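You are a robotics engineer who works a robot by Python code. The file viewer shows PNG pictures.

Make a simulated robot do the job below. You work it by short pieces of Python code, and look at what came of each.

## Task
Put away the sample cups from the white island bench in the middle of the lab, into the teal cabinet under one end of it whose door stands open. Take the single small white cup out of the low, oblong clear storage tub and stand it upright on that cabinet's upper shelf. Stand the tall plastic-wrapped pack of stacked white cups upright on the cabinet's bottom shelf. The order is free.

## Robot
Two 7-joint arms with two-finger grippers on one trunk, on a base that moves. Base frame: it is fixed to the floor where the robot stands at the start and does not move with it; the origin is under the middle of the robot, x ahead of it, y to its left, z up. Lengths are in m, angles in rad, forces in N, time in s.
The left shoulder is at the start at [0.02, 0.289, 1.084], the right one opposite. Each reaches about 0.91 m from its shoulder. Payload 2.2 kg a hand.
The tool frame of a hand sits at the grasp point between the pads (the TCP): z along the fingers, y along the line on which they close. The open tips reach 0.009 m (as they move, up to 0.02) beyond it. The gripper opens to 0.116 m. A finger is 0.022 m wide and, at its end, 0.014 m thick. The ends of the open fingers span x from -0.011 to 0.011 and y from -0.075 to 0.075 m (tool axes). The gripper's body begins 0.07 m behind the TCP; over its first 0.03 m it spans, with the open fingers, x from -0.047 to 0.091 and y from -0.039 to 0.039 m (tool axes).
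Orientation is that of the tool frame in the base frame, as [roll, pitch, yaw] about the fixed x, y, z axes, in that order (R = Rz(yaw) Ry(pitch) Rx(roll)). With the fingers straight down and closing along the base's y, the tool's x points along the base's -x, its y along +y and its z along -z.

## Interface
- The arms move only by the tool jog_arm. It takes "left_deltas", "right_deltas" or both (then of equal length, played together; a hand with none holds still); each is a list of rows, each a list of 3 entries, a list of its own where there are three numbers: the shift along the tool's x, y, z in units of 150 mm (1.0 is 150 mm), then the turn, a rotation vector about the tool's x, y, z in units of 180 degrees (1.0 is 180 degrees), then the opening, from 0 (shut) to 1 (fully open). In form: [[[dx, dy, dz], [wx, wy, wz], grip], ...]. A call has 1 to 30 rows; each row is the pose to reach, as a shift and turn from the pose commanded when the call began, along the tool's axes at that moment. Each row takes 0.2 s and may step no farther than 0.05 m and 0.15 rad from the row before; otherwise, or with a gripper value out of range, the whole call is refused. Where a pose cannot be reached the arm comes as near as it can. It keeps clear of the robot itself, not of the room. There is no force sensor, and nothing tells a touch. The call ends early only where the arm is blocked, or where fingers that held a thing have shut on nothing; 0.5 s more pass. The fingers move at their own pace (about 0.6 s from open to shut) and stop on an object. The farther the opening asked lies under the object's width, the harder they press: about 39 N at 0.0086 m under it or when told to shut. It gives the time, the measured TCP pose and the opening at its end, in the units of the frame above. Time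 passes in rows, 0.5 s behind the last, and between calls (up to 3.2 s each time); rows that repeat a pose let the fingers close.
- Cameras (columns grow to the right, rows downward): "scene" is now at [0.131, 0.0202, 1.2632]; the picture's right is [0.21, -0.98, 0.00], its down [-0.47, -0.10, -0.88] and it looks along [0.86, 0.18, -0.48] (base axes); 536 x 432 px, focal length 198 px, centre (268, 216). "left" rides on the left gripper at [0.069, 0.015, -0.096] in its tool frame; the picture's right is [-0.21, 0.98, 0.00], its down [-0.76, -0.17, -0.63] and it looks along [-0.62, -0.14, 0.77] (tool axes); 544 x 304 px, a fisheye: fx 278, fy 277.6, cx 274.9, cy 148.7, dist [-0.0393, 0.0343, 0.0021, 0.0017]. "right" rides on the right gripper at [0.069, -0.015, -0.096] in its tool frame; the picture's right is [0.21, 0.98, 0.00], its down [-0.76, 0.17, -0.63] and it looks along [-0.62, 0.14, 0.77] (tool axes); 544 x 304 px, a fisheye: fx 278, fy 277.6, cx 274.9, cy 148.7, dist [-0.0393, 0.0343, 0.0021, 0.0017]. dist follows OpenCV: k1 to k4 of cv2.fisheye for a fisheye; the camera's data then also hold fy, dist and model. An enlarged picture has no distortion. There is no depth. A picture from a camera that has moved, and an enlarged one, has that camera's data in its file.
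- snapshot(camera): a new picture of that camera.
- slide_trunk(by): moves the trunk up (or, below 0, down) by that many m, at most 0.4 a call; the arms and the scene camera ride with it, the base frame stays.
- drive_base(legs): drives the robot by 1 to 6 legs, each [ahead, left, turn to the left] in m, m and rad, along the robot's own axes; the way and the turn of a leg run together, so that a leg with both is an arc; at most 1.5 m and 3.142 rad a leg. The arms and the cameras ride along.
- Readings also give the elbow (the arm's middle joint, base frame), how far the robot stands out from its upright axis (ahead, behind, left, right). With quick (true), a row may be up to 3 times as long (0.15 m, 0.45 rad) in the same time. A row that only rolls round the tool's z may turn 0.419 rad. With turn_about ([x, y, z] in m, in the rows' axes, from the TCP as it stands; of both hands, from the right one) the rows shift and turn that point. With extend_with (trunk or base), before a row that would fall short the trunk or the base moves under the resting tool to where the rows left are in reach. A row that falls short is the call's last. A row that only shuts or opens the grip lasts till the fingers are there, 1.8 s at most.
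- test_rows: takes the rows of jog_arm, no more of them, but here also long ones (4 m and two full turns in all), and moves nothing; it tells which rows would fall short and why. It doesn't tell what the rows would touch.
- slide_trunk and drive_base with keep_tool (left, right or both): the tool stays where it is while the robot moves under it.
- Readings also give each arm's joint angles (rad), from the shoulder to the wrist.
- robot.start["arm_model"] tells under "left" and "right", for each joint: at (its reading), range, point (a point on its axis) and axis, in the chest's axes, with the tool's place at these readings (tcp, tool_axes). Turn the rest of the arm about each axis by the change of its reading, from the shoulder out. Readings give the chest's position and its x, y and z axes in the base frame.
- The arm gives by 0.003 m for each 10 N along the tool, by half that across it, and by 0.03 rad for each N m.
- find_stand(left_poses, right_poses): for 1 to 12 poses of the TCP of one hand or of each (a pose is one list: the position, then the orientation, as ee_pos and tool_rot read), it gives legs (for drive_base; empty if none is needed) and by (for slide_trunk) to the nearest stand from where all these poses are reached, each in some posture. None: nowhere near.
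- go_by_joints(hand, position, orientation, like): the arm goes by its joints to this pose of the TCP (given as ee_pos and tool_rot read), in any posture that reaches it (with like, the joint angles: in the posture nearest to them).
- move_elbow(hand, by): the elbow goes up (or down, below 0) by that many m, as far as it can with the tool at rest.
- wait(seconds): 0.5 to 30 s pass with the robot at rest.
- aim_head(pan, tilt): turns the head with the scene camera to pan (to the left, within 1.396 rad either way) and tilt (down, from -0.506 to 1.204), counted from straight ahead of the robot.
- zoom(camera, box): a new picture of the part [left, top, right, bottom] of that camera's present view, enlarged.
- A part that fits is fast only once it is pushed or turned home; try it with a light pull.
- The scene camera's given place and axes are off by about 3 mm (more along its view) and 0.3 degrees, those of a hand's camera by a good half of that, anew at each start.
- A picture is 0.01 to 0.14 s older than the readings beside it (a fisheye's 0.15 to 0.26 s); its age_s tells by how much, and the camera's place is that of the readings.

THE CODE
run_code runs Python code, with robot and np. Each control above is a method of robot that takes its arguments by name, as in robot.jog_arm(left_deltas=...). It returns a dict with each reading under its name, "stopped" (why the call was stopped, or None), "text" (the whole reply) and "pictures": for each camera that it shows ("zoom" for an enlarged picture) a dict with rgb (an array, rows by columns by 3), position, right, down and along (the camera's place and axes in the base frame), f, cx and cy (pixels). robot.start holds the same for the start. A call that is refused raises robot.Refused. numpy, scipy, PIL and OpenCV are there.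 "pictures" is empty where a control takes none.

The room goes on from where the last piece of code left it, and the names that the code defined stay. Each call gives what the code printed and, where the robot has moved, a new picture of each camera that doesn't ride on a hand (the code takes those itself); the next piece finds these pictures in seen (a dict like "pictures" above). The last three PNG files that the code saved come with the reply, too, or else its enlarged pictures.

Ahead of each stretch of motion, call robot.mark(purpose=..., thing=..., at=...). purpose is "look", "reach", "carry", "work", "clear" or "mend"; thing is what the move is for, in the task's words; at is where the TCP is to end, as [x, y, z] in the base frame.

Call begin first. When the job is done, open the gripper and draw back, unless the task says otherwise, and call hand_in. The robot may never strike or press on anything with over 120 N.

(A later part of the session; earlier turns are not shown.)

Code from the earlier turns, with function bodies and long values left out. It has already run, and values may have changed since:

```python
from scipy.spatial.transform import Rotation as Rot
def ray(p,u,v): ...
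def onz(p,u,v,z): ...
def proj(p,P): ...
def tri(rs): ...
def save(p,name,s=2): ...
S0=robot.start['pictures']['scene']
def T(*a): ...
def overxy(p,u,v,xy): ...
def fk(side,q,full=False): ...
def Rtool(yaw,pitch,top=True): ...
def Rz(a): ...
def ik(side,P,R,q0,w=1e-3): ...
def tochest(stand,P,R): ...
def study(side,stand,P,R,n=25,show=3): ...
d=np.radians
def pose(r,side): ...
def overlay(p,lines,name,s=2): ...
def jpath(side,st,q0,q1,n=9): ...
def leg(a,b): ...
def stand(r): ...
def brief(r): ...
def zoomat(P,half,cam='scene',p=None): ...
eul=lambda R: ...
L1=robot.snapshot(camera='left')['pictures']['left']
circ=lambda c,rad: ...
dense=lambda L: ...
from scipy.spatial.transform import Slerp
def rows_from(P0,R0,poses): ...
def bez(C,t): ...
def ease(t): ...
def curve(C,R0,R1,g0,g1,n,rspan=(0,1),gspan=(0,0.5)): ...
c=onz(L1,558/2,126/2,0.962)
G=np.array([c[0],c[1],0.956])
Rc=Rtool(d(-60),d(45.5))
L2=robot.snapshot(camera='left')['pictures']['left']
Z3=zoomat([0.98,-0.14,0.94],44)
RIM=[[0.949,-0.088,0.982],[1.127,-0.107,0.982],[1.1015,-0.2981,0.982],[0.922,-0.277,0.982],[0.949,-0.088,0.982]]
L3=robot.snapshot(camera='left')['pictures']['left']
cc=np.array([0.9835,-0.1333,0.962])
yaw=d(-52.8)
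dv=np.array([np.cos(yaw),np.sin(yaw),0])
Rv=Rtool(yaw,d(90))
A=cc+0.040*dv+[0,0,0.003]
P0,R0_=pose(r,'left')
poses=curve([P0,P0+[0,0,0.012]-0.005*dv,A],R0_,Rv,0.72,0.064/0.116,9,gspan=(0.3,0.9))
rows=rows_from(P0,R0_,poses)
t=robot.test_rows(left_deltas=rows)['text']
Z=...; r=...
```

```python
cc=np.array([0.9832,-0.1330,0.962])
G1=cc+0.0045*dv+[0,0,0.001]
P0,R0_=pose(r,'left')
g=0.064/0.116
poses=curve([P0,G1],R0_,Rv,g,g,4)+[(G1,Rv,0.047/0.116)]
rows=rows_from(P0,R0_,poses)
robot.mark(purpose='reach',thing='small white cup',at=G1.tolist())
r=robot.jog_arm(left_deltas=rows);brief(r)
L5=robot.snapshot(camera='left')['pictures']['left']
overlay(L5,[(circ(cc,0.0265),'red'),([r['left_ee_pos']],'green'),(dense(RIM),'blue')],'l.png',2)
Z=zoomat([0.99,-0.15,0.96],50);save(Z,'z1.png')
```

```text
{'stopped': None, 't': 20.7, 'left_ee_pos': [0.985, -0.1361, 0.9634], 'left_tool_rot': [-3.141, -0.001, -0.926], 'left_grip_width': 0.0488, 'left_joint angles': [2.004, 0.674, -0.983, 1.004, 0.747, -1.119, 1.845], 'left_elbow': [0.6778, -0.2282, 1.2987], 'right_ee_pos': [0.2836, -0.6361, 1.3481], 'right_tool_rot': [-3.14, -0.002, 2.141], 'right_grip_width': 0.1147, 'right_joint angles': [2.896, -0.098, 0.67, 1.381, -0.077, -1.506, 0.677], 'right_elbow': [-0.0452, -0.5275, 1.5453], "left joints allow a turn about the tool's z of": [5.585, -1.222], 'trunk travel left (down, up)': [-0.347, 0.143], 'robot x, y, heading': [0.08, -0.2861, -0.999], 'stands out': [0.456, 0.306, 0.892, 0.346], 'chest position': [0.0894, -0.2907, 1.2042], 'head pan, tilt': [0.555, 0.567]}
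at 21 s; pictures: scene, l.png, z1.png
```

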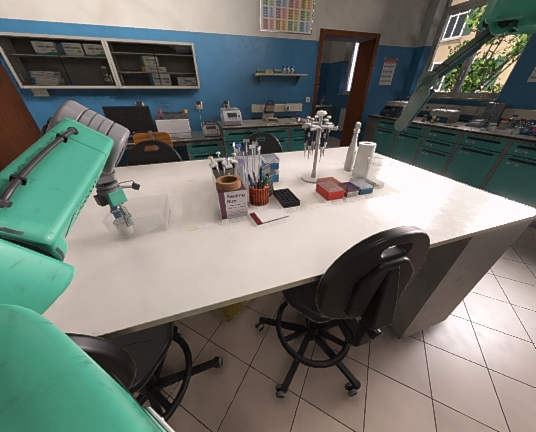

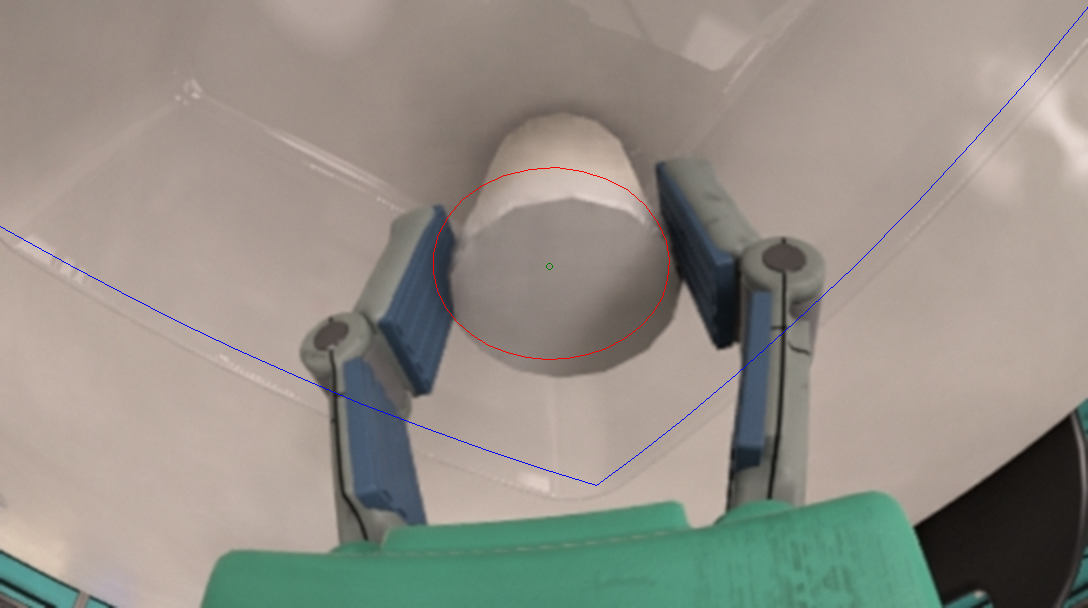

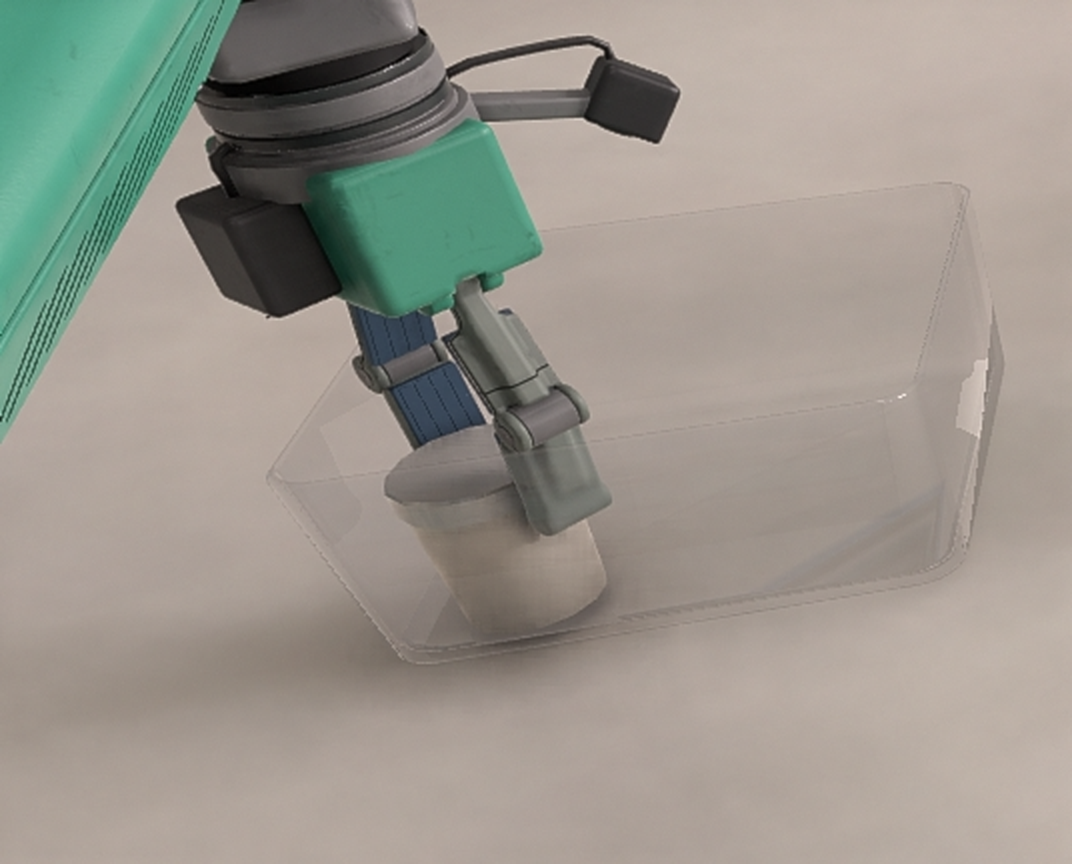

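```python
Zl=robot.zoom(camera='left',box=[170,50,400,200])['pictures']['zoom'];
P0,R0_=pose(r,'left')
def fitcirc(p,pts,z,s):
    X=np.array([onz(p,u/s,v/s,z)[:2] for u,v in pts]);A=np.c_[2*X,np.ones(len(X))];k=np.linalg.lstsq(A,(X**2).sum(1),rcond=None)[0]
    return np.array([k[0],k[1],z]),np.sqrt(k[2]+k[0]**2+k[1]**2)
for z in (0.960,0.962,0.964):
    c,rad=fitcirc(L5,[(572,198),(615,207),(650,228),(680,290),(660,340),(610,372),(560,377),(500,360),(460,325),(452,275),(475,232),(525,205)],z,2)
    print(c,rad,R0_.T@(c-P0))
pad=lambda s:[P0+R0_@np.array([x,s*0.0244,z]) for x,z in ((-.011,-.02),(.011,-.02),(.011,.018),(-.011,.018),(-.011,-.02))]
overlay(Zl,[(pad(1),'yellow'),(pad(-1),'yellow')],'l.png',3)
```

```text
[ 0.9764 -0.1267  0.96  ] 0.027060793562947414 [-0.0127  0.0012  0.0034]
[ 0.9772 -0.1282  0.962 ] 0.026523873055725948 [-0.011   0.0015  0.0014]
[ 0.9779 -0.1296  0.964 ] 0.02598695254851541 [-0.0094  0.0018 -0.0006]
at 21 s; pictures: l.png
```

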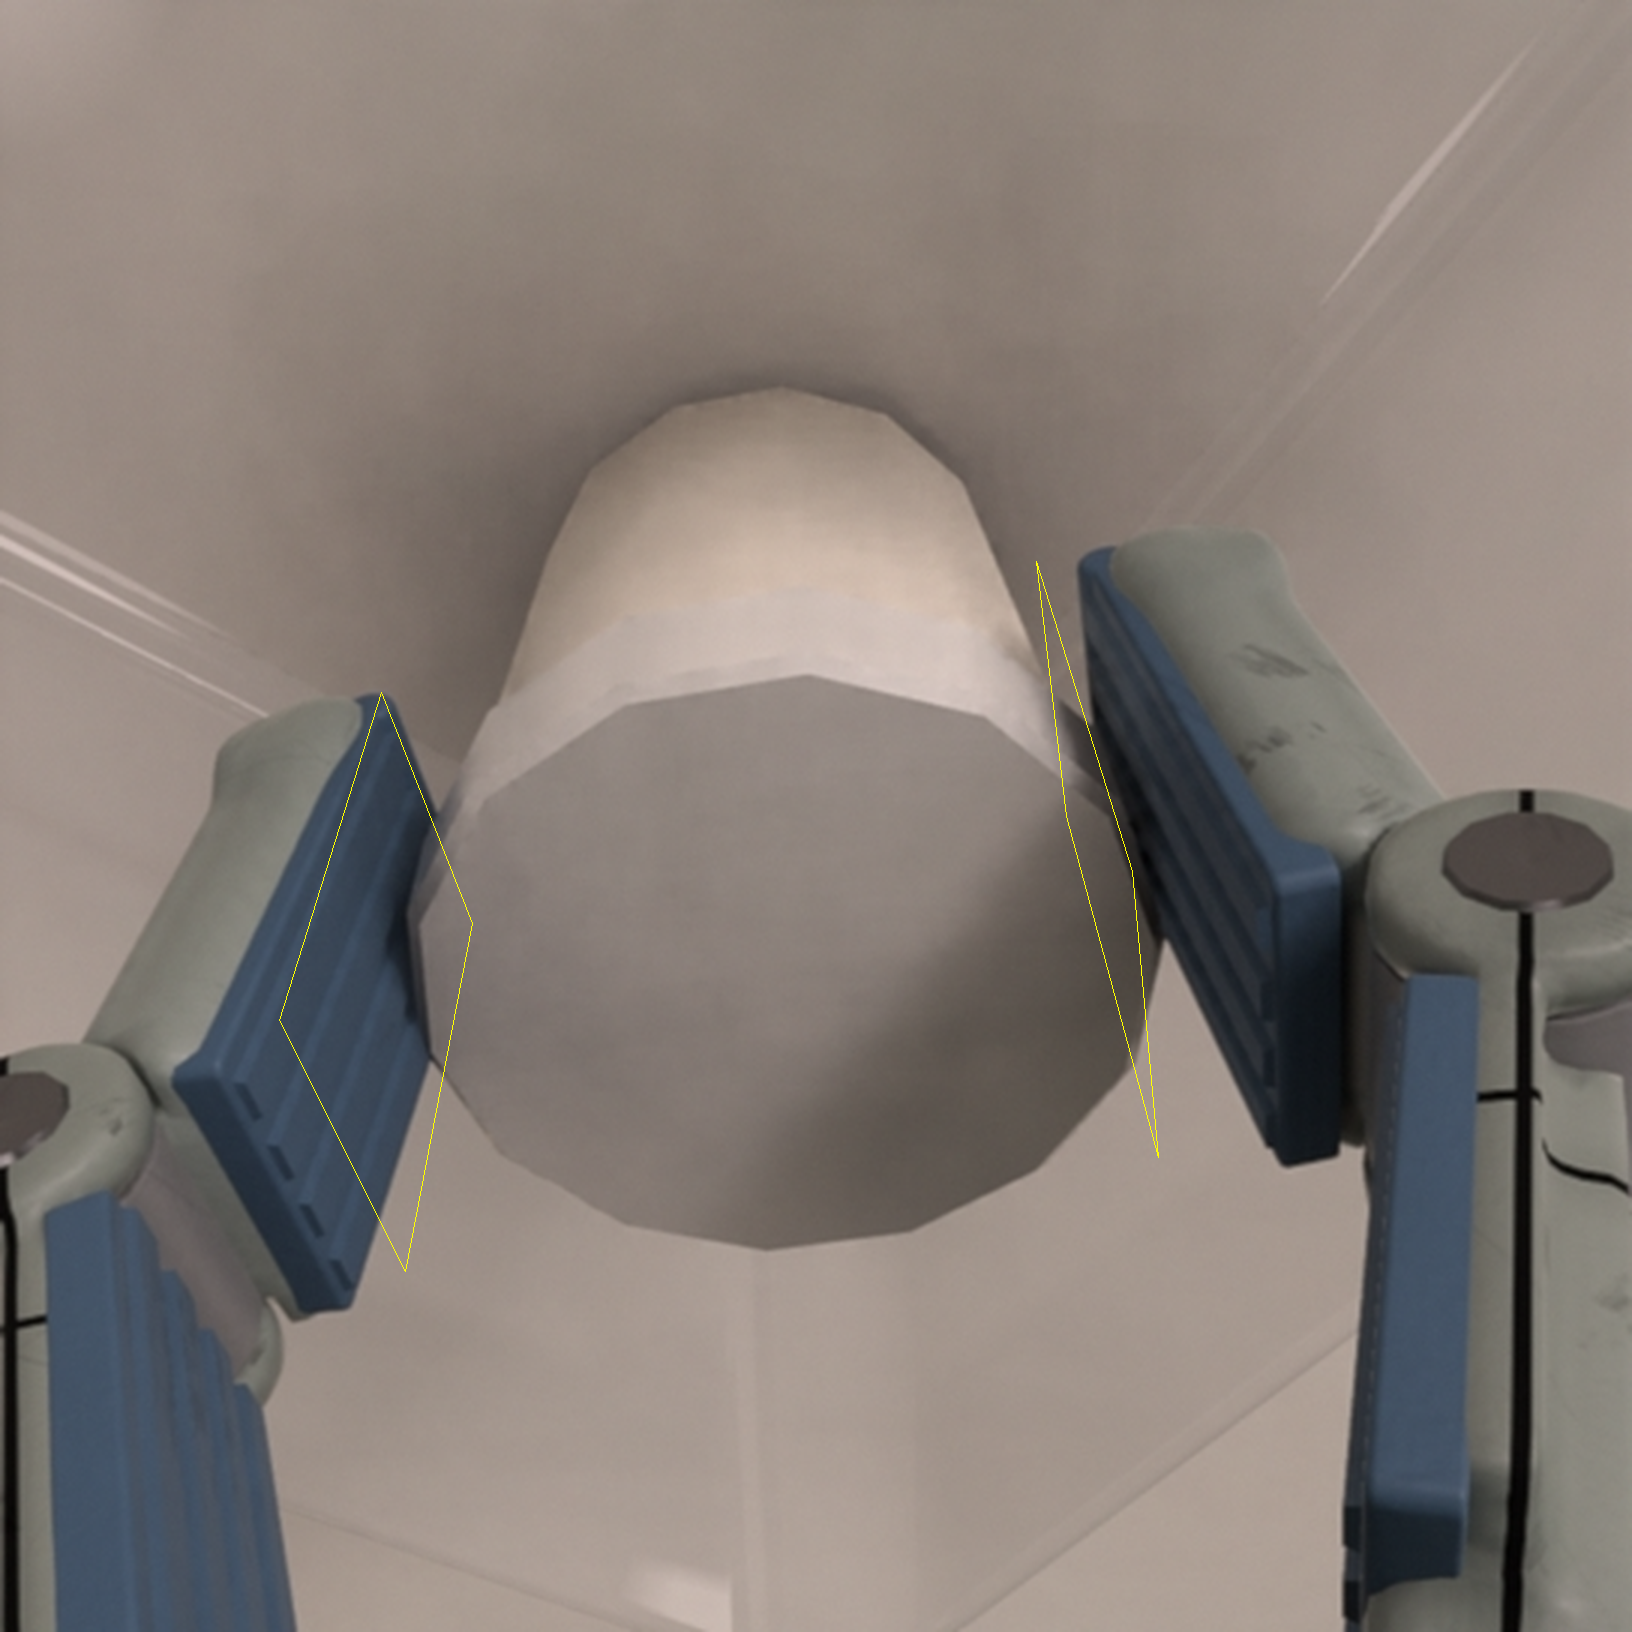

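```python
P0,R0_=pose(r,'left')
cc=np.array([0.9772,-0.1282,0.962]); tgt=np.array([1.012,-0.210,0.962])
E=P0+tgt-cc
g=0.047/0.116
poses=curve([P0,P0+0.012*dv+[0,0,0.007],E+[0,0,0.008],E+[0,0,0.0003]],R0_,R0_,g,g,7)
rows=rows_from(P0,R0_,poses)
t=robot.test_rows(left_deltas=rows)['text'];print(t)
if 'every row is in reach' in t:
    robot.mark(purpose='mend',thing='small white cup',at=E.tolist())
    r=robot.jog_arm(left_deltas=rows);brief(r)
    L6=robot.snapshot(camera='left')['pictures']['left']
    overlay(L6,[(circ(tgt,0.0265),'red'),([r['left_ee_pos']],'green'),(dense(RIM),'blue')],'l.png',2)
    Z=zoomat([1.01,-0.18,0.96],50);overlay(Z,[(circ(tgt,0.0265),'red'),(circ([tgt[0],tgt[1],0.903],0.022),'red')],'z1.png')
```

```text
every row is in reach
{'stopped': None, 't': 23.1, 'left_ee_pos': [1.0193, -0.2189, 0.9634], 'left_tool_rot': [3.14, -0.001, -0.926], 'left_grip_width': 0.0488, 'left_joint angles': [1.834, 0.677, -0.888, 0.665, 0.747, -1.267, 2.08], 'left_elbow': [0.6849, -0.2374, 1.2553], 'right_ee_pos': [0.2836, -0.6362, 1.3482], 'right_tool_rot': [-3.14, -0.002, 2.141], 'right_grip_width': 0.1147, 'right_joint angles': [2.897, -0.098, 0.67, 1.381, -0.077, -1.506, 0.677], 'right_elbow': [-0.0463, -0.5275, 1.5484], "left joints allow a turn about the tool's z of": [5.411, -0.873], 'trunk travel left (down, up)': [-0.347, 0.143], 'robot x, y, heading': [0.08, -0.2861, -0.999], 'stands out': [0.544, 0.306, 0.88, 0.346], 'chest position': [0.0896, -0.291, 1.2042], 'head pan, tilt': [0.555, 0.567]}
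at 23 s; pictures: scene, l.png, z1.png
```

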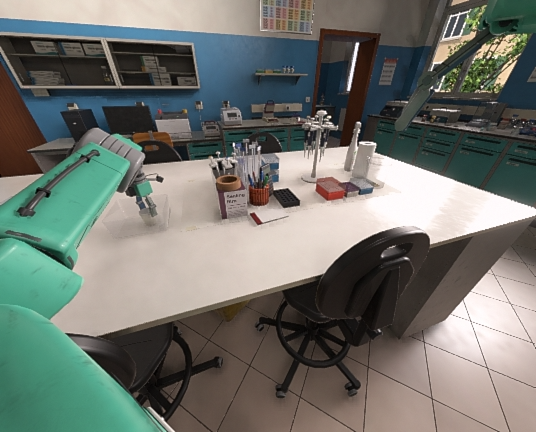

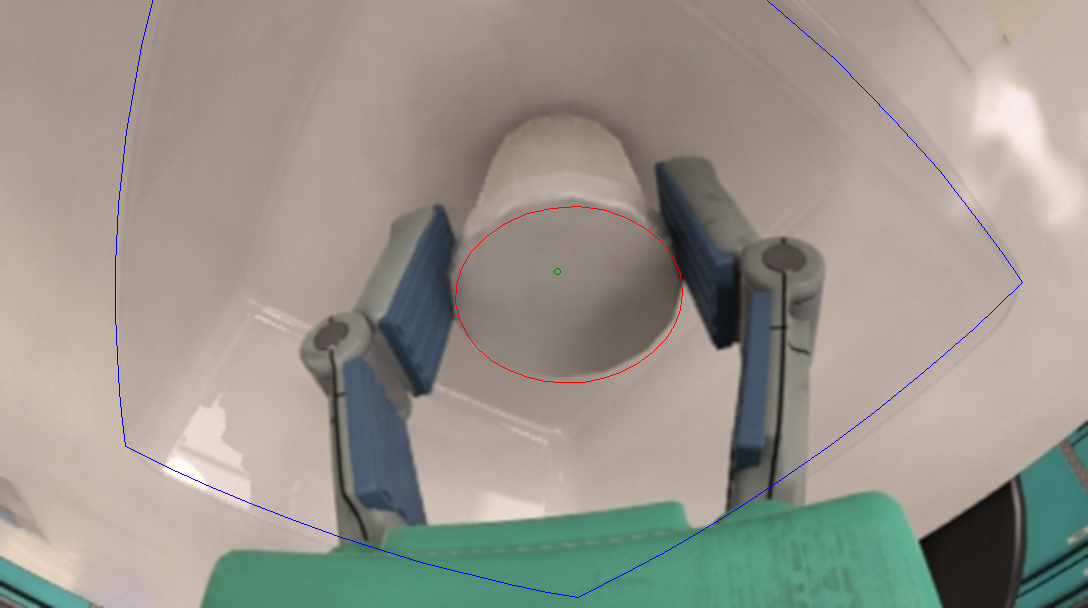

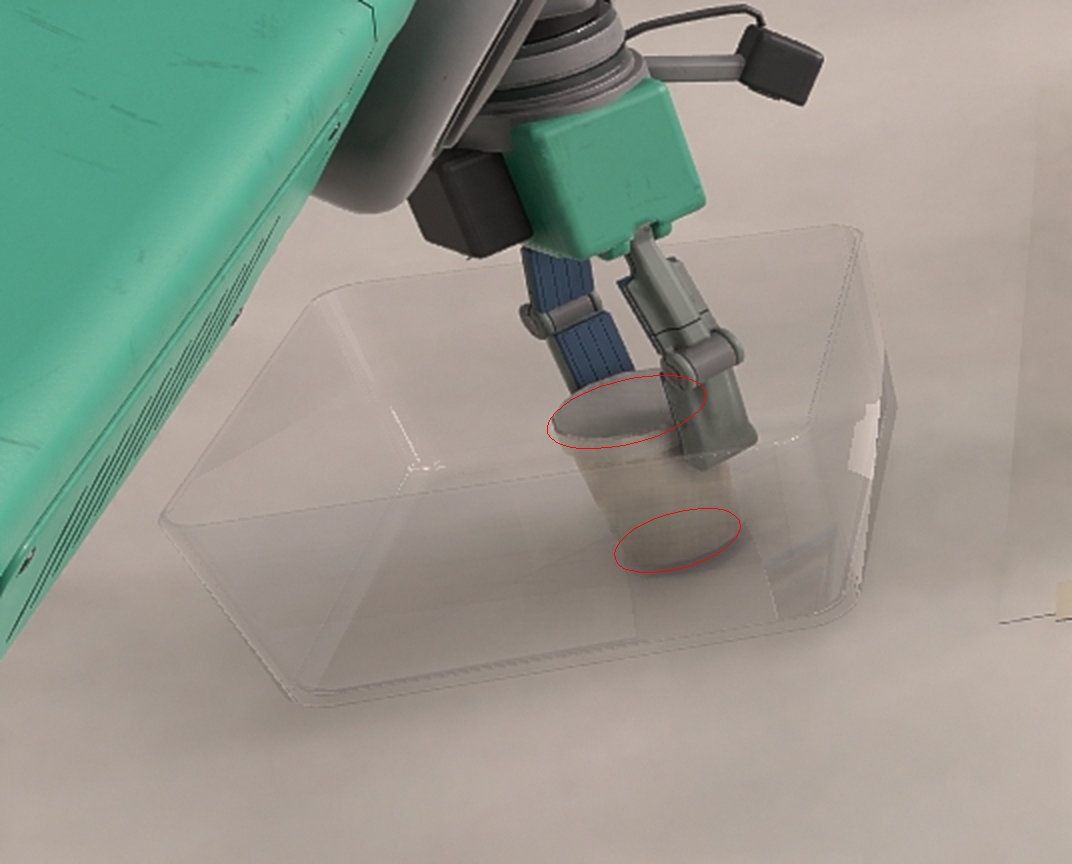

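```python
P0,R0_=pose(r,'left')
cc=np.array([1.0128,-0.2110,0.962])
G=np.array([cc[0],cc[1],0.9565]);Rc=Rtool(d(-73),d(40))
g=0.078/0.116
poses=[(P0,R0_,g)]+curve([P0,G+[0,0,0.004],G],R0_,Rc,g,g,10)
rows=rows_from(P0,R0_,poses)
t=robot.test_rows(left_deltas=rows)['text'];print(t)
if 'every row is in reach' in t:
    robot.mark(purpose='reach',thing='small white cup',at=G.tolist())
    r=robot.jog_arm(left_deltas=rows);brief(r)
    L7=robot.snapshot(camera='left')['pictures']['left']
    overlay(L7,[(circ(cc,0.0265),'red'),([r['left_ee_pos']],'green'),(dense(RIM),'blue')],'l.png',2)
    Z=zoomat([1.01,-0.16,0.97],55);overlay(Z,[(circ(cc,0.0265),'red')],'z1.png')
```

```text
every row is in reach
{'stopped': None, 't': 26.8, 'left_ee_pos': [1.0141, -0.2113, 0.9561], 'left_tool_rot': [-3.139, -0.872, -1.269], 'left_grip_width': 0.0758, 'left_joint angles': [2.286, 1.065, -0.588, 1.03, 1.016, -1.007, 1.072], 'left_elbow': [0.6865, -0.0901, 1.2897], 'right_ee_pos': [0.2835, -0.6362, 1.3481], 'right_tool_rot': [-3.14, -0.002, 2.141], 'right_grip_width': 0.1147, 'right_joint angles': [2.894, -0.096, 0.67, 1.377, -0.077, -1.508, 0.675], 'right_elbow': [-0.0411, -0.5252, 1.5472], "left joints allow a turn about the tool's z of": [4.538, -1.92], 'trunk travel left (down, up)': [-0.347, 0.143], 'robot x, y, heading': [0.08, -0.2861, -0.999], 'stands out': [0.471, 0.306, 0.924, 0.346], 'chest position': [0.0892, -0.2891, 1.2013], 'head pan, tilt': [0.555, 0.567]}
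at 27 s; pictures: scene, l.png, z1.png
```

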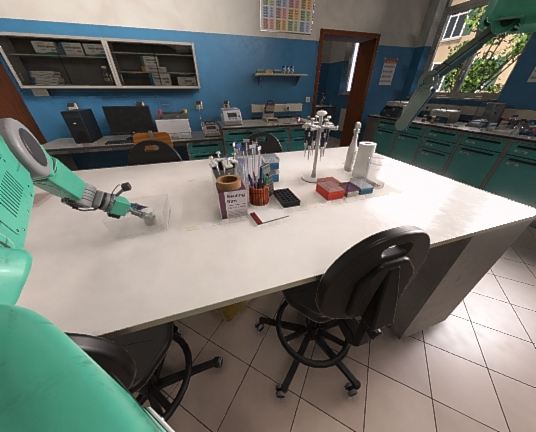

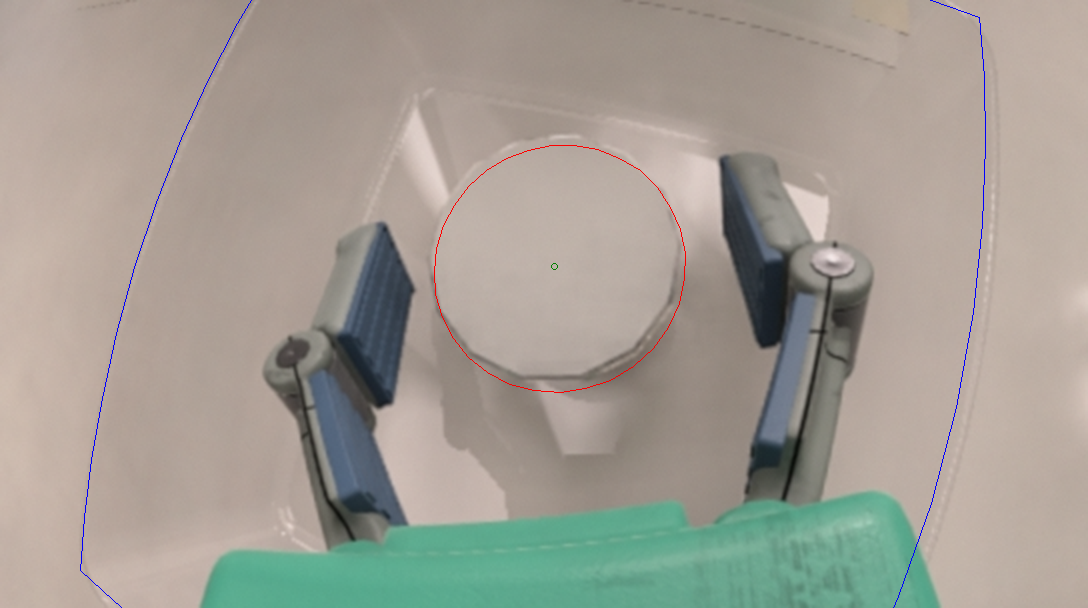

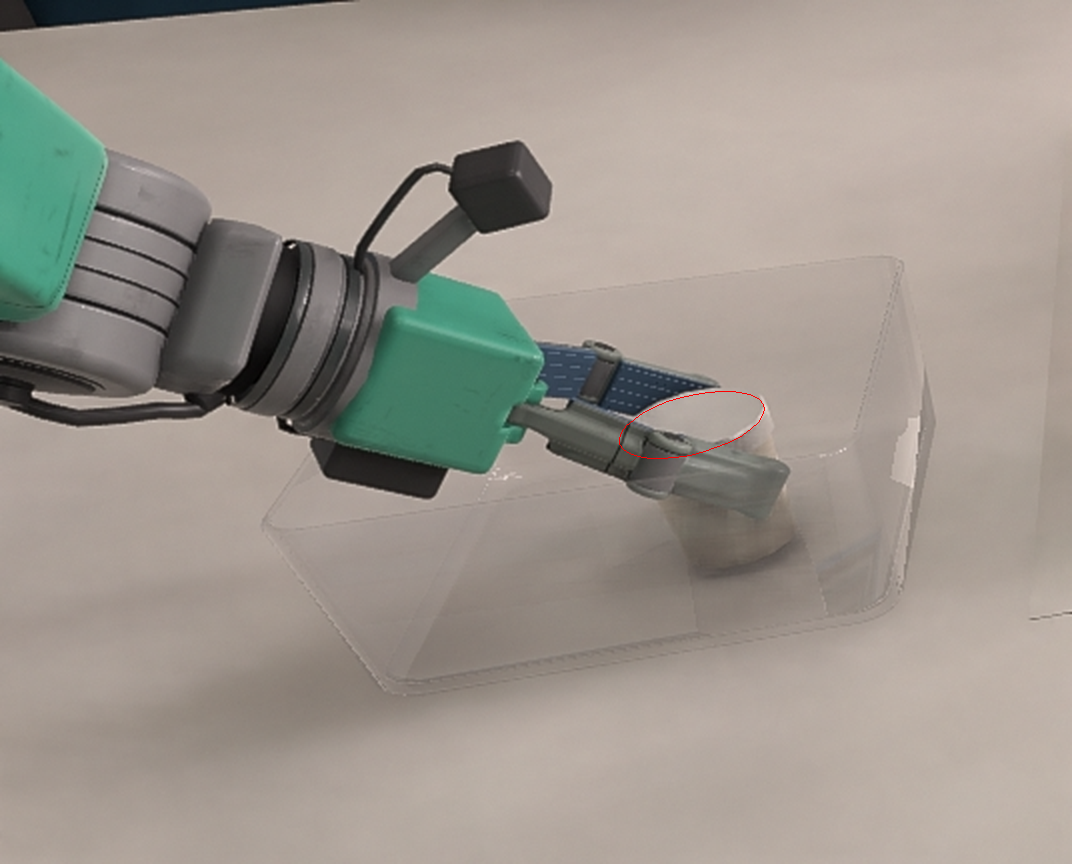

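```python
P0,R0_=pose(r,'left')
gL=0.0455/0.116
UP=np.array([0.95,-0.21,1.10])
poses=[(P0,R0_,gL)]+curve([P0,P0+[0,0,0.11],UP],R0_,Rc,gL,gL,7)
rows=rows_from(P0,R0_,poses)
robot.mark(purpose='carry',thing='small white cup',at=UP.tolist())
r=robot.jog_arm(left_deltas=rows);brief(r)
L8=robot.snapshot(camera='left')['pictures']['left'];save(L8,'l.png')
Z=zoomat([0.97,-0.2,1.02],70);save(Z,'z1.png')
st=stand(r);qL=np.array(r['left_joint angles'])
def tiltpath(side,q0,q1,upv):
    return np.round([np.degrees(np.arccos(np.clip((fk(side,q0+(q1-q0)*s)[1]@upv)[2],-1,1))) for s in np.linspace(0,1,9)])
upL=Rc.T@[0,0,1]
for pc_,yw in (([0.5,0.27,0.15],-10),([0.5,0.35,0.15],0),([0.45,0.3,0.15],-25)):
  for seed in ([2.0,0.8,1.2,1.7,1.0,0.8,0.5],[2.4,1.2,0.5,1.7,0,-0.8,2.0],[2.4,1.2,0.5,1.7,-0.8,-0.8,2.5]):
    q,e=ik('left',np.array(pc_),Rtool(d(yw),d(40)),np.array(seed));print(pc_,yw,np.round(q,2),round(e,4),np.round(fk('left',q,True)[2][3],2),tiltpath('left',qL,q,upL))
o=study('left',(0,0,0,0.88),[0.58,-0.1,0.52],Rtool(d(-20),d(40)),40,12)
```

```text
{'stopped': None, 't': 29.5, 'left_ee_pos': [0.9505, -0.2073, 1.101], 'left_tool_rot': [-3.141, -0.87, -1.275], 'left_grip_width': 0.0479, 'left_joint angles': [2.717, 0.733, -1.016, 1.428, 1.079, -1.08, 1.056], 'left_elbow': [0.6233, -0.1059, 1.4289], 'right_ee_pos': [0.2835, -0.6365, 1.348], 'right_tool_rot': [-3.14, -0.002, 2.141], 'right_grip_width': 0.1147, 'right_joint angles': [2.892, -0.099, 0.67, 1.375, -0.077, -1.508, 0.677], 'right_elbow': [-0.0434, -0.5265, 1.5454], "left joints allow a turn about the tool's z of": [4.189, -1.92], 'trunk travel left (down, up)': [-0.347, 0.143], 'robot x, y, heading': [0.08, -0.2861, -0.999], 'stands out': [0.456, 0.306, 0.873, 0.347], 'chest position': [0.0886, -0.2907, 1.2035], 'head pan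, tilt': [0.555, 0.567]}
[0.5, 0.27, 0.15] -10 [2.4  0.96 1.42 2.   1.55 1.3  0.92] 0.0 [0.18 0.57 0.17] [0. 4. 7. 8. 8. 7. 6. 4. 0.]
[0.5, 0.27, 0.15] -10 [ 2.97  0.22  0.15  1.73 -0.11 -0.5   3.  ] 0.0854 [0.11 0.36 0.35] [ 0.  6. 11. 14. 15. 15. 13. 10.  5.]
[0.5, 0.27, 0.15] -10 [ 2.97  0.22  0.15  1.73 -0.11 -0.5   3.  ] 0.0854 [0.11 0.36 0.35] [ 0.  6. 11. 14. 15. 15. 13. 10.  5.]
[0.5, 0.35, 0.15] 0 [2.42 1.08 1.4  1.99 1.49 1.4  0.92] 0.0 [0.15 0.59 0.15] [0. 4. 6. 7. 7. 6. 5. 3. 0.]
[0.5, 0.35, 0.15] 0 [ 2.97 -0.4  -0.62  1.92  1.23 -0.82  2.01] 0.0249 [0.1  0.16 0.33] [0. 1. 2. 3. 3. 3. 2. 2. 2.]
[0.5, 0.35, 0.15] 0 [ 2.97 -0.4  -0.62  1.92  1.23 -0.82  2.01] 0.0249 [0.1  0.16 0.33] [0. 1. 2. 3. 3. 3. 2. 2. 2.]
[0.45, 0.3, 0.15] -25 [2.39 1.17 1.51 2.07 1.75 1.26 0.57] 0.0 [0.13 0.61 0.13] [ 0.  6.  9. 11. 12. 11. 10.  6.  0.]
[0.45, 0.3, 0.15] -25 [ 2.97  0.86  0.54  1.8  -0.67 -0.85  3.  ] 0.0838 [0.09 0.55 0.24] [ 0. 11. 19. 24. 25. 24. 20. 13.  4.]
[0.45, 0.3, 0.15] -25 [ 2.97  0.86  0.54  1.8  -0.67 -0.85  3.  ] 0.0838 [0.09 0.55 0.24] [ 0. 11. 19. 24. 25. 24. 20. 13.  4.]
    0.45 [0.95 0.05 1.71 1.41 0.17 1.12 1.16] elbow [0.32 0.27 0.67]
    0.41 [1.31 0.01 1.24 1.41 0.4  1.01 1.59] elbow [0.37 0.26 0.78]
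    0.39 [ 0.74 -0.02  1.99  1.41  0.02  1.14  0.9 ] elbow [0.27 0.25 0.62]
    0.36 [ 1.43 -0.04  1.08  1.41  0.47  0.95  1.74] elbow [0.37 0.25 0.82]
    0.35 [ 0.68 -0.05  2.08  1.41 -0.03  1.14  0.81] elbow [0.26 0.24 0.61]
    0.34 [ 0.66 -0.06  2.11  1.41 -0.05  1.14  0.79] elbow [0.25 0.24 0.61]
    0.32 [ 0.62 -0.09  2.17  1.41 -0.08  1.13  0.73] elbow [0.24 0.23 0.6 ]
    0.26 [ 1.57 -0.13  0.88  1.41 -2.6  -0.86 -1.2 ] elbow [0.37 0.22 0.86]
    0.23 [ 1.51 -0.09  0.97  1.41 -2.63 -0.9  -1.29] elbow [0.38 0.23 0.84]
    0.2 [ 0.48 -0.2   2.37  1.41 -0.2   1.11  0.52] elbow [0.2  0.19 0.58]
    0.18 [ 1.42 -0.04  1.09  1.41 -2.68 -0.95 -1.41] elbow [0.37 0.25 0.81]
    0.11 [ 1.31  0.01  1.24  1.41 -2.75 -1.01 -1.56] elbow [0.37 0.26 0.78]
at 30 s; pictures: scene, l.png, z1.png
```

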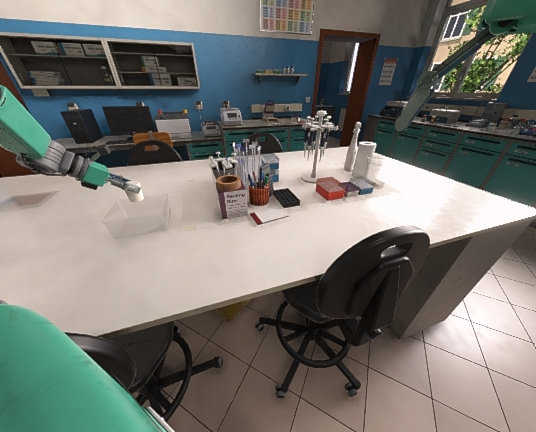

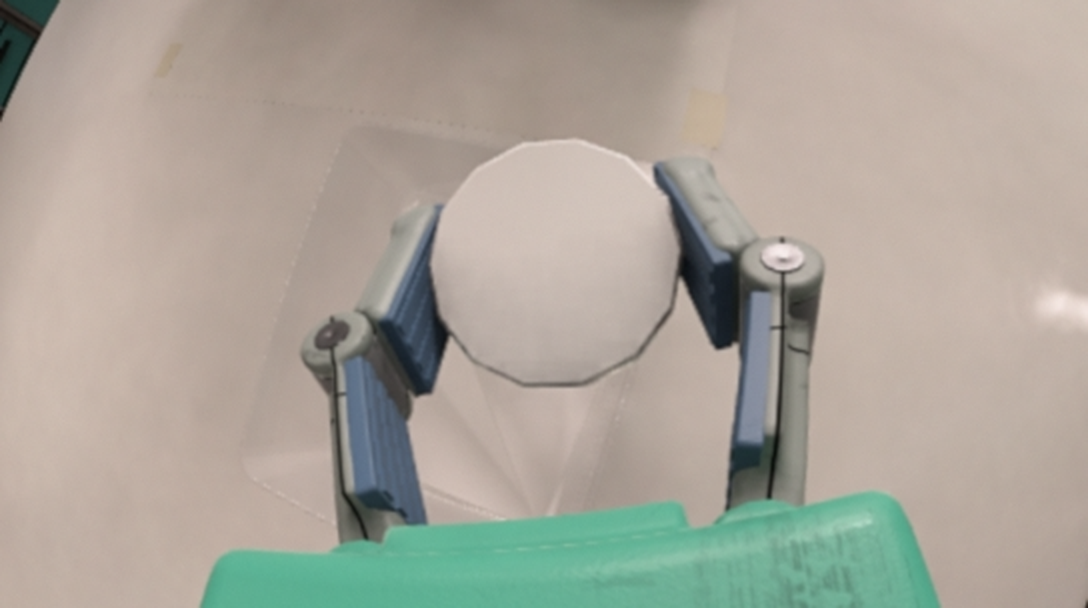

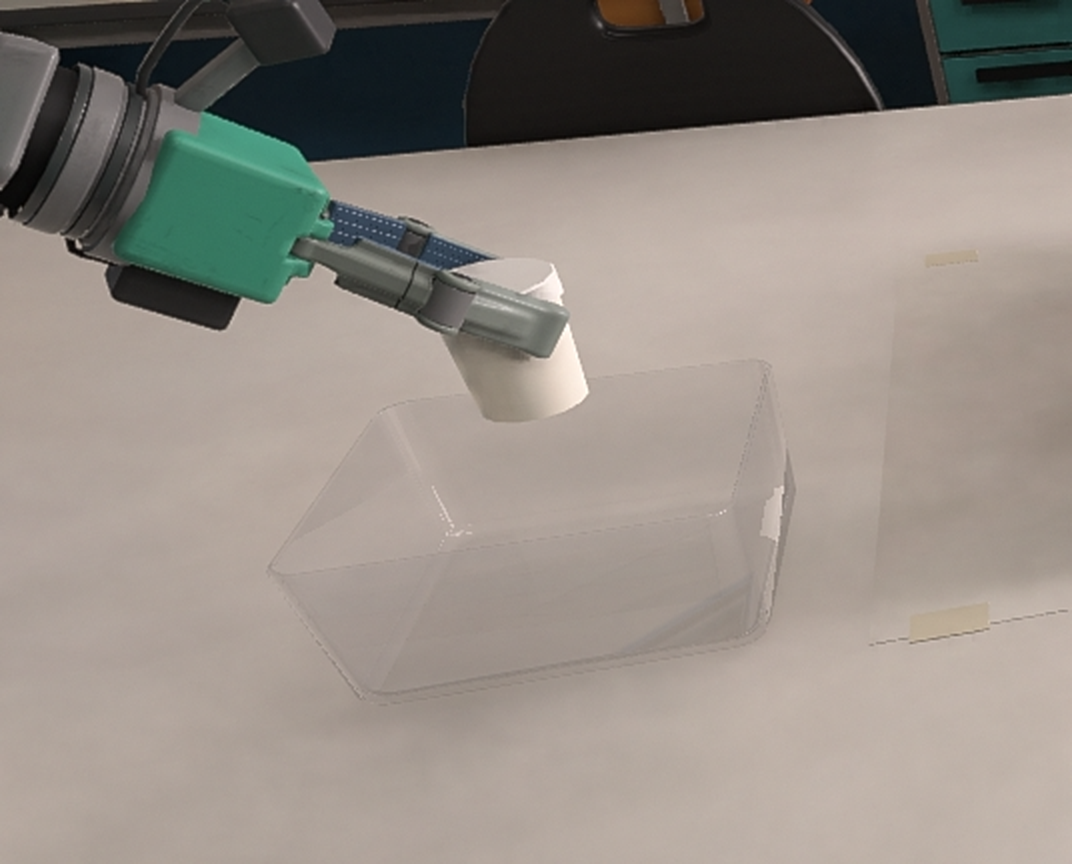

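```python
def toworld(st,p,R=None):
    C=Rz(st[2]);P=C@(np.array(p)+[0.005,0,0])+[st[0],st[1],st[3]]
    return P if R is None else (P,C@R)
pcar=np.array([0.48,0.28,0.15]);Rcar=Rtool(d(-15),d(40))
q,e=ik('left',pcar,Rcar,np.array([2.3,1.0,1.45,2.0,1.55,1.3,0.8]));print(q,e)
jpath('left',st,qL,q,7)
Pw,Rw=toworld(st,pcar,Rcar)
robot.mark(purpose='carry',thing='small white cup',at=Pw.tolist())
r=robot.go_by_joints(hand='left',position=Pw.tolist(),orientation=eul(Rw),like=q.tolist());brief(r)
L9=robot.snapshot(camera='left')['pictures']['left'];save(L9,'l.png')
for s_ in ((0.15,0.7,d(5),1.2),(0.2,0.75,d(-8),1.2),(0.15,0.65,d(15),1.2)):
    print(s_)
    for back in (0,0.12):
        Rp=Rtool(d(26),d(10));study('right',s_,np.array([0.895,0.63,1.02])-back*Rp[:,2],Rp,20,2)
```

```text
[2.3609 1.0427 1.5058 2.0403 1.5992 1.3111 0.8129] 3.5927207066869493e-07
0.0 tcp [ 0.94 -0.2   1.11] wrist [ 0.89 -0.05  1.24] elbow [ 0.62 -0.1   1.43] z [ 0.23 -0.73 -0.64]
0.17 tcp [ 0.94 -0.35  1.08] wrist [ 0.88 -0.19  1.19] elbow [ 0.63 -0.11  1.41] z [ 0.29 -0.78 -0.56]
0.33 tcp [ 0.89 -0.48  1.08] wrist [ 0.83 -0.32  1.19] elbow [ 0.64 -0.12  1.39] z [ 0.3  -0.79 -0.53]
0.5 tcp [ 0.81 -0.58  1.13] wrist [ 0.75 -0.41  1.24] elbow [ 0.65 -0.13  1.38] z [ 0.29 -0.79 -0.54]
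0.67 tcp [ 0.72 -0.62  1.2 ] wrist [ 0.67 -0.46  1.32] elbow [ 0.66 -0.13  1.37] z [ 0.24 -0.78 -0.58]
0.83 tcp [ 0.64 -0.61  1.28] wrist [ 0.59 -0.45  1.41] elbow [ 0.66 -0.12  1.36] z [ 0.21 -0.76 -0.62]
1.0 tcp [ 0.58 -0.54  1.35] wrist [ 0.53 -0.39  1.49] elbow [ 0.66 -0.11  1.35] z [ 0.23 -0.73 -0.64]
Traceback (most recent call last):
  File "code22", line 10, in <module>
    r=robot.go_by_joints(hand='left',position=Pw.tolist(),orientation=eul(Rw),like=q.tolist());brief(r)
Refused: it found no way there; nothing moved
at 30 s; pictures: scene
```

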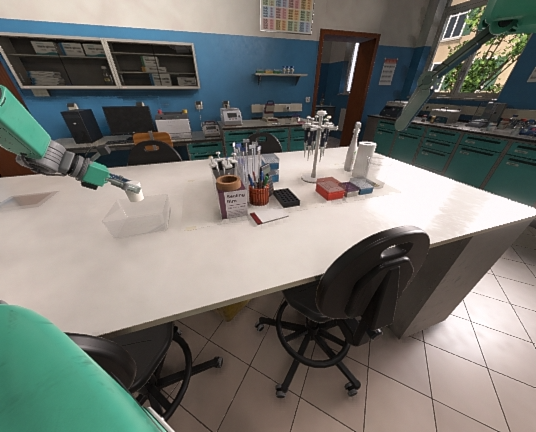

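```python
P0,R0_=pose(r,'left')
for pc_,yw in (([0.48,0.28,0.15],-15),([0.5,0.35,0.15],0),([0.5,0.42,0.13],-15),([0.55,0.3,0.13],-15),([0.45,0.45,0.13],-15),([0.45,0.45,0.05],-15)):
    Pw,Rw=toworld(st,pc_,Rtool(d(yw),d(40)))
    poses=curve([P0,(P0+Pw)/2+[0,0.03,0.05],Pw],R0_,Rw,gL,gL,18)
    print(pc_,yw,Pw,robot.test_rows(left_deltas=rows_from(P0,R0_,poses))['text'])
    q=qL.copy()
    for P,R,_ in poses: q,e=ik('left',*tochest(st,P,R),q,w=3e-3)
    print('   ',np.round(q,2),round(e,4))
```

```text
[0.48, 0.28, 0.15] -15 [ 0.5779 -0.5424  1.3535] left hand would fall short: row 13, 14, 15, 16, 17, 18 (row 13: the arm would meet the robot's body; short by 0.012 m and 0.0 rad; another posture of the arm reaches the last pose; with extend_with the robot looks for a place from which the rows are in reach)
    [ 2.97 -0.4  -0.59  1.91  1.31 -1.02  1.81] 0.0489
[0.5, 0.35, 0.15] 0 [ 0.6476 -0.5214  1.3535] left hand would fall short: row 14, 15, 16, 17, 18 (row 14: the arm would meet the robot's body; short by 0.009 m and 0.0 rad; another posture of the arm reaches the last pose; with extend_with the robot looks for a place from which the rows are in reach)
    [ 2.97 -0.4  -0.62  1.92  1.23 -0.82  2.01] 0.0249
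[0.5, 0.42, 0.13] -15 [ 0.7065 -0.4835  1.3335] every row is in reach
    [ 2.93 -0.21 -0.73  1.91  1.27 -0.98  1.61] 0.0
[0.55, 0.3, 0.13] -15 [ 0.6326 -0.5905  1.3335] left hand would fall short: row 18 (row 18: the arm would meet the robot's body; short by 0.007 m and 0.0 rad; another posture of the arm reaches the last pose; with extend_with the robot looks for a place from which the rows are in reach)
    [ 2.92 -0.4  -0.52  1.88  1.36 -0.87  1.81] 0.0
[0.45, 0.45, 0.13] -15 [ 0.7046 -0.4252  1.3335] every row is in reach
    [ 2.97 -0.22 -0.85  1.99  1.25 -1.07  1.51] 0.0
[0.45, 0.45, 0.05] -15 [ 0.7046 -0.4252  1.2535] every row is in reach
    [ 2.97 -0.09 -0.74  2.14  1.36 -0.87  1.27] 0.0
at 30 s; pictures: scene
```

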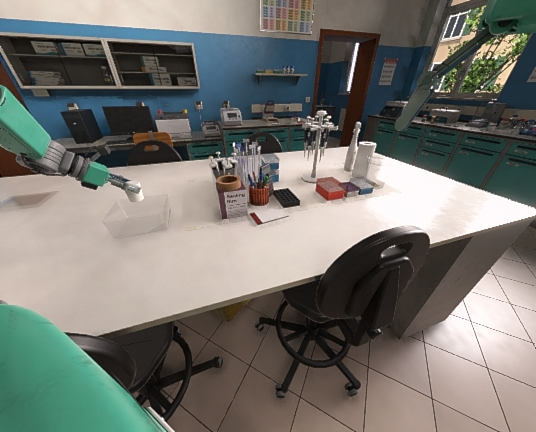

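```python
Pw,Rw=toworld(st,[0.5,0.43,0.13],Rtool(d(-15),d(40)))
poses=curve([P0,(P0+Pw)/2+[0,0.03,0.05],Pw],R0_,Rw,gL,gL,13)
robot.mark(purpose='carry',thing='small white cup',at=Pw.tolist())
r=robot.jog_arm(left_deltas=rows_from(P0,R0_,poses));brief(r)
def arc(a,l,n=6):
    out=[]
    for s in np.linspace(0,1,n):
        th=l[2]*s
        V=np.eye(2) if abs(th)<1e-6 else np.array([[np.sin(th),-(1-np.cos(th))],[1-np.cos(th),np.sin(th)]])/th
        p=np.array(a[:2])+Rz(a[2])[:2,:2]@V@np.array(l[:2])*s; out.append([p[0],p[1],a[2]+th])
    return np.array(out)
a=r['robot x, y, heading']
w1=(-0.03,-0.2,a[2]);w2=(-0.03,0.15,d(0));w3=(0.15,0.68,d(0))
for x,y in ((a,w1),(w1,w2),(w2,w3)): print(arc(x,leg(x,y)))
print(onz(S0,0,431,0),onz(S0,0,290,0),onz(S0,18,280,0))
```

```text
{'stopped': None, 't': 32.6, 'left_ee_pos': [0.7136, -0.4786, 1.3353], 'left_tool_rot': [3.137, -0.875, -1.266], 'left_grip_width': 0.0479, 'left_joint angles': [2.793, -0.335, -0.939, 1.911, 1.41, -1.199, 1.545], 'left_elbow': [0.329, -0.3184, 1.5284], 'right_ee_pos': [0.2832, -0.6365, 1.348], 'right_tool_rot': [-3.14, -0.002, 2.141], 'right_grip_width': 0.1147, 'right_joint angles': [2.892, -0.108, 0.672, 1.367, -0.075, -1.513, 0.681], 'right_elbow': [-0.038, -0.5265, 1.5469], "left joints allow a turn about the tool's z of": [4.538, -0.873], 'trunk travel left (down, up)': [-0.347, 0.143], 'robot x, y, heading': [0.08, -0.2861, -0.999], 'stands out': [0.532, 0.305, 0.522, 0.35], 'chest position': [0.0844, -0.2917, 1.203], 'head pan, tilt': [0.555, 0.567]}
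[[ 0.08   -0.2861 -0.999 ]
 [ 0.058  -0.2689 -0.999 ]
 [ 0.036  -0.2517 -0.999 ]
 [ 0.014  -0.2344 -0.999 ]
 [-0.008  -0.2172 -0.999 ]
 [-0.03   -0.2    -0.999 ]]
[[-0.03   -0.2    -0.999 ]
 [-0.0016 -0.1329 -0.7992]
 [ 0.0128 -0.0614 -0.5994]
 [ 0.0128  0.0114 -0.3996]
 [-0.0016  0.0829 -0.1998]
 [-0.03    0.15    0.    ]]
[[-0.03   0.15   0.   ]
 [ 0.006  0.256  0.   ]
 [ 0.042  0.362  0.   ]
 [ 0.078  0.468  0.   ]
 [ 0.114  0.574  0.   ]
 [ 0.15   0.68   0.   ]]
[0.1896 1.2543 0.    ] [0.7563 2.3248 0.    ] [0.8636 2.3202 0.    ]
at 33 s; pictures: scene
```

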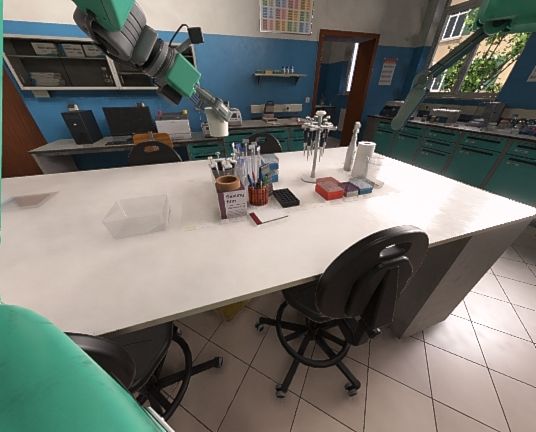

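```python
a=r['robot x, y, heading']
w1=(-0.03,-0.22,a[2]);w2=(-0.02,0.13,d(14))
robot.mark(purpose='reach',thing='pack of stacked white cups',at=[0.895,0.63,1.02])
r=robot.drive_base(legs=[leg(a,w1),leg(w1,w2)]);brief(r)
S4=robot.snapshot(camera='scene')['pictures']['scene'];save(S4,'s.png',2)
Zp3=zoomat([0.9,0.63,1.02],45,p=S4);save(Zp3,'z1.png')
print(onz(S4,0,431,0),onz(S4,0,250,0))
```

```text
{'stopped': None, 't': 38.5, 'left_ee_pos': [0.3667, 0.6621, 1.3362], 'left_tool_rot': [3.135, -0.876, -0.019], 'left_grip_width': 0.0479, 'left_joint angles': [2.862, -0.284, -0.85, 1.915, 1.347, -1.103, 1.567], 'left_elbow': [0.0679, 0.3658, 1.5419], 'right_ee_pos': [0.3745, 0.206, 1.3492], 'right_tool_rot': [-3.136, -0.002, -2.905], 'right_grip_width': 0.1147, 'right_joint angles': [2.89, -0.108, 0.672, 1.368, -0.075, -1.511, 0.681], 'right_elbow': [0.1669, -0.066, 1.5477], 'trunk travel left (down, up)': [-0.348, 0.142], 'robot x, y, heading': [-0.0171, 0.1281, 0.238], 'stands out': [0.532, 0.304, 0.522, 0.35], 'chest position': [-0.0149, 0.1306, 1.203], 'head pan, tilt': [0.555, 0.567], 'cut short': 'leg 2'}
[-0.6602  1.2754  0.    ] [-0.8004  3.1892  0.    ]
at 38 s; pictures: scene, s.png, z1.png
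```

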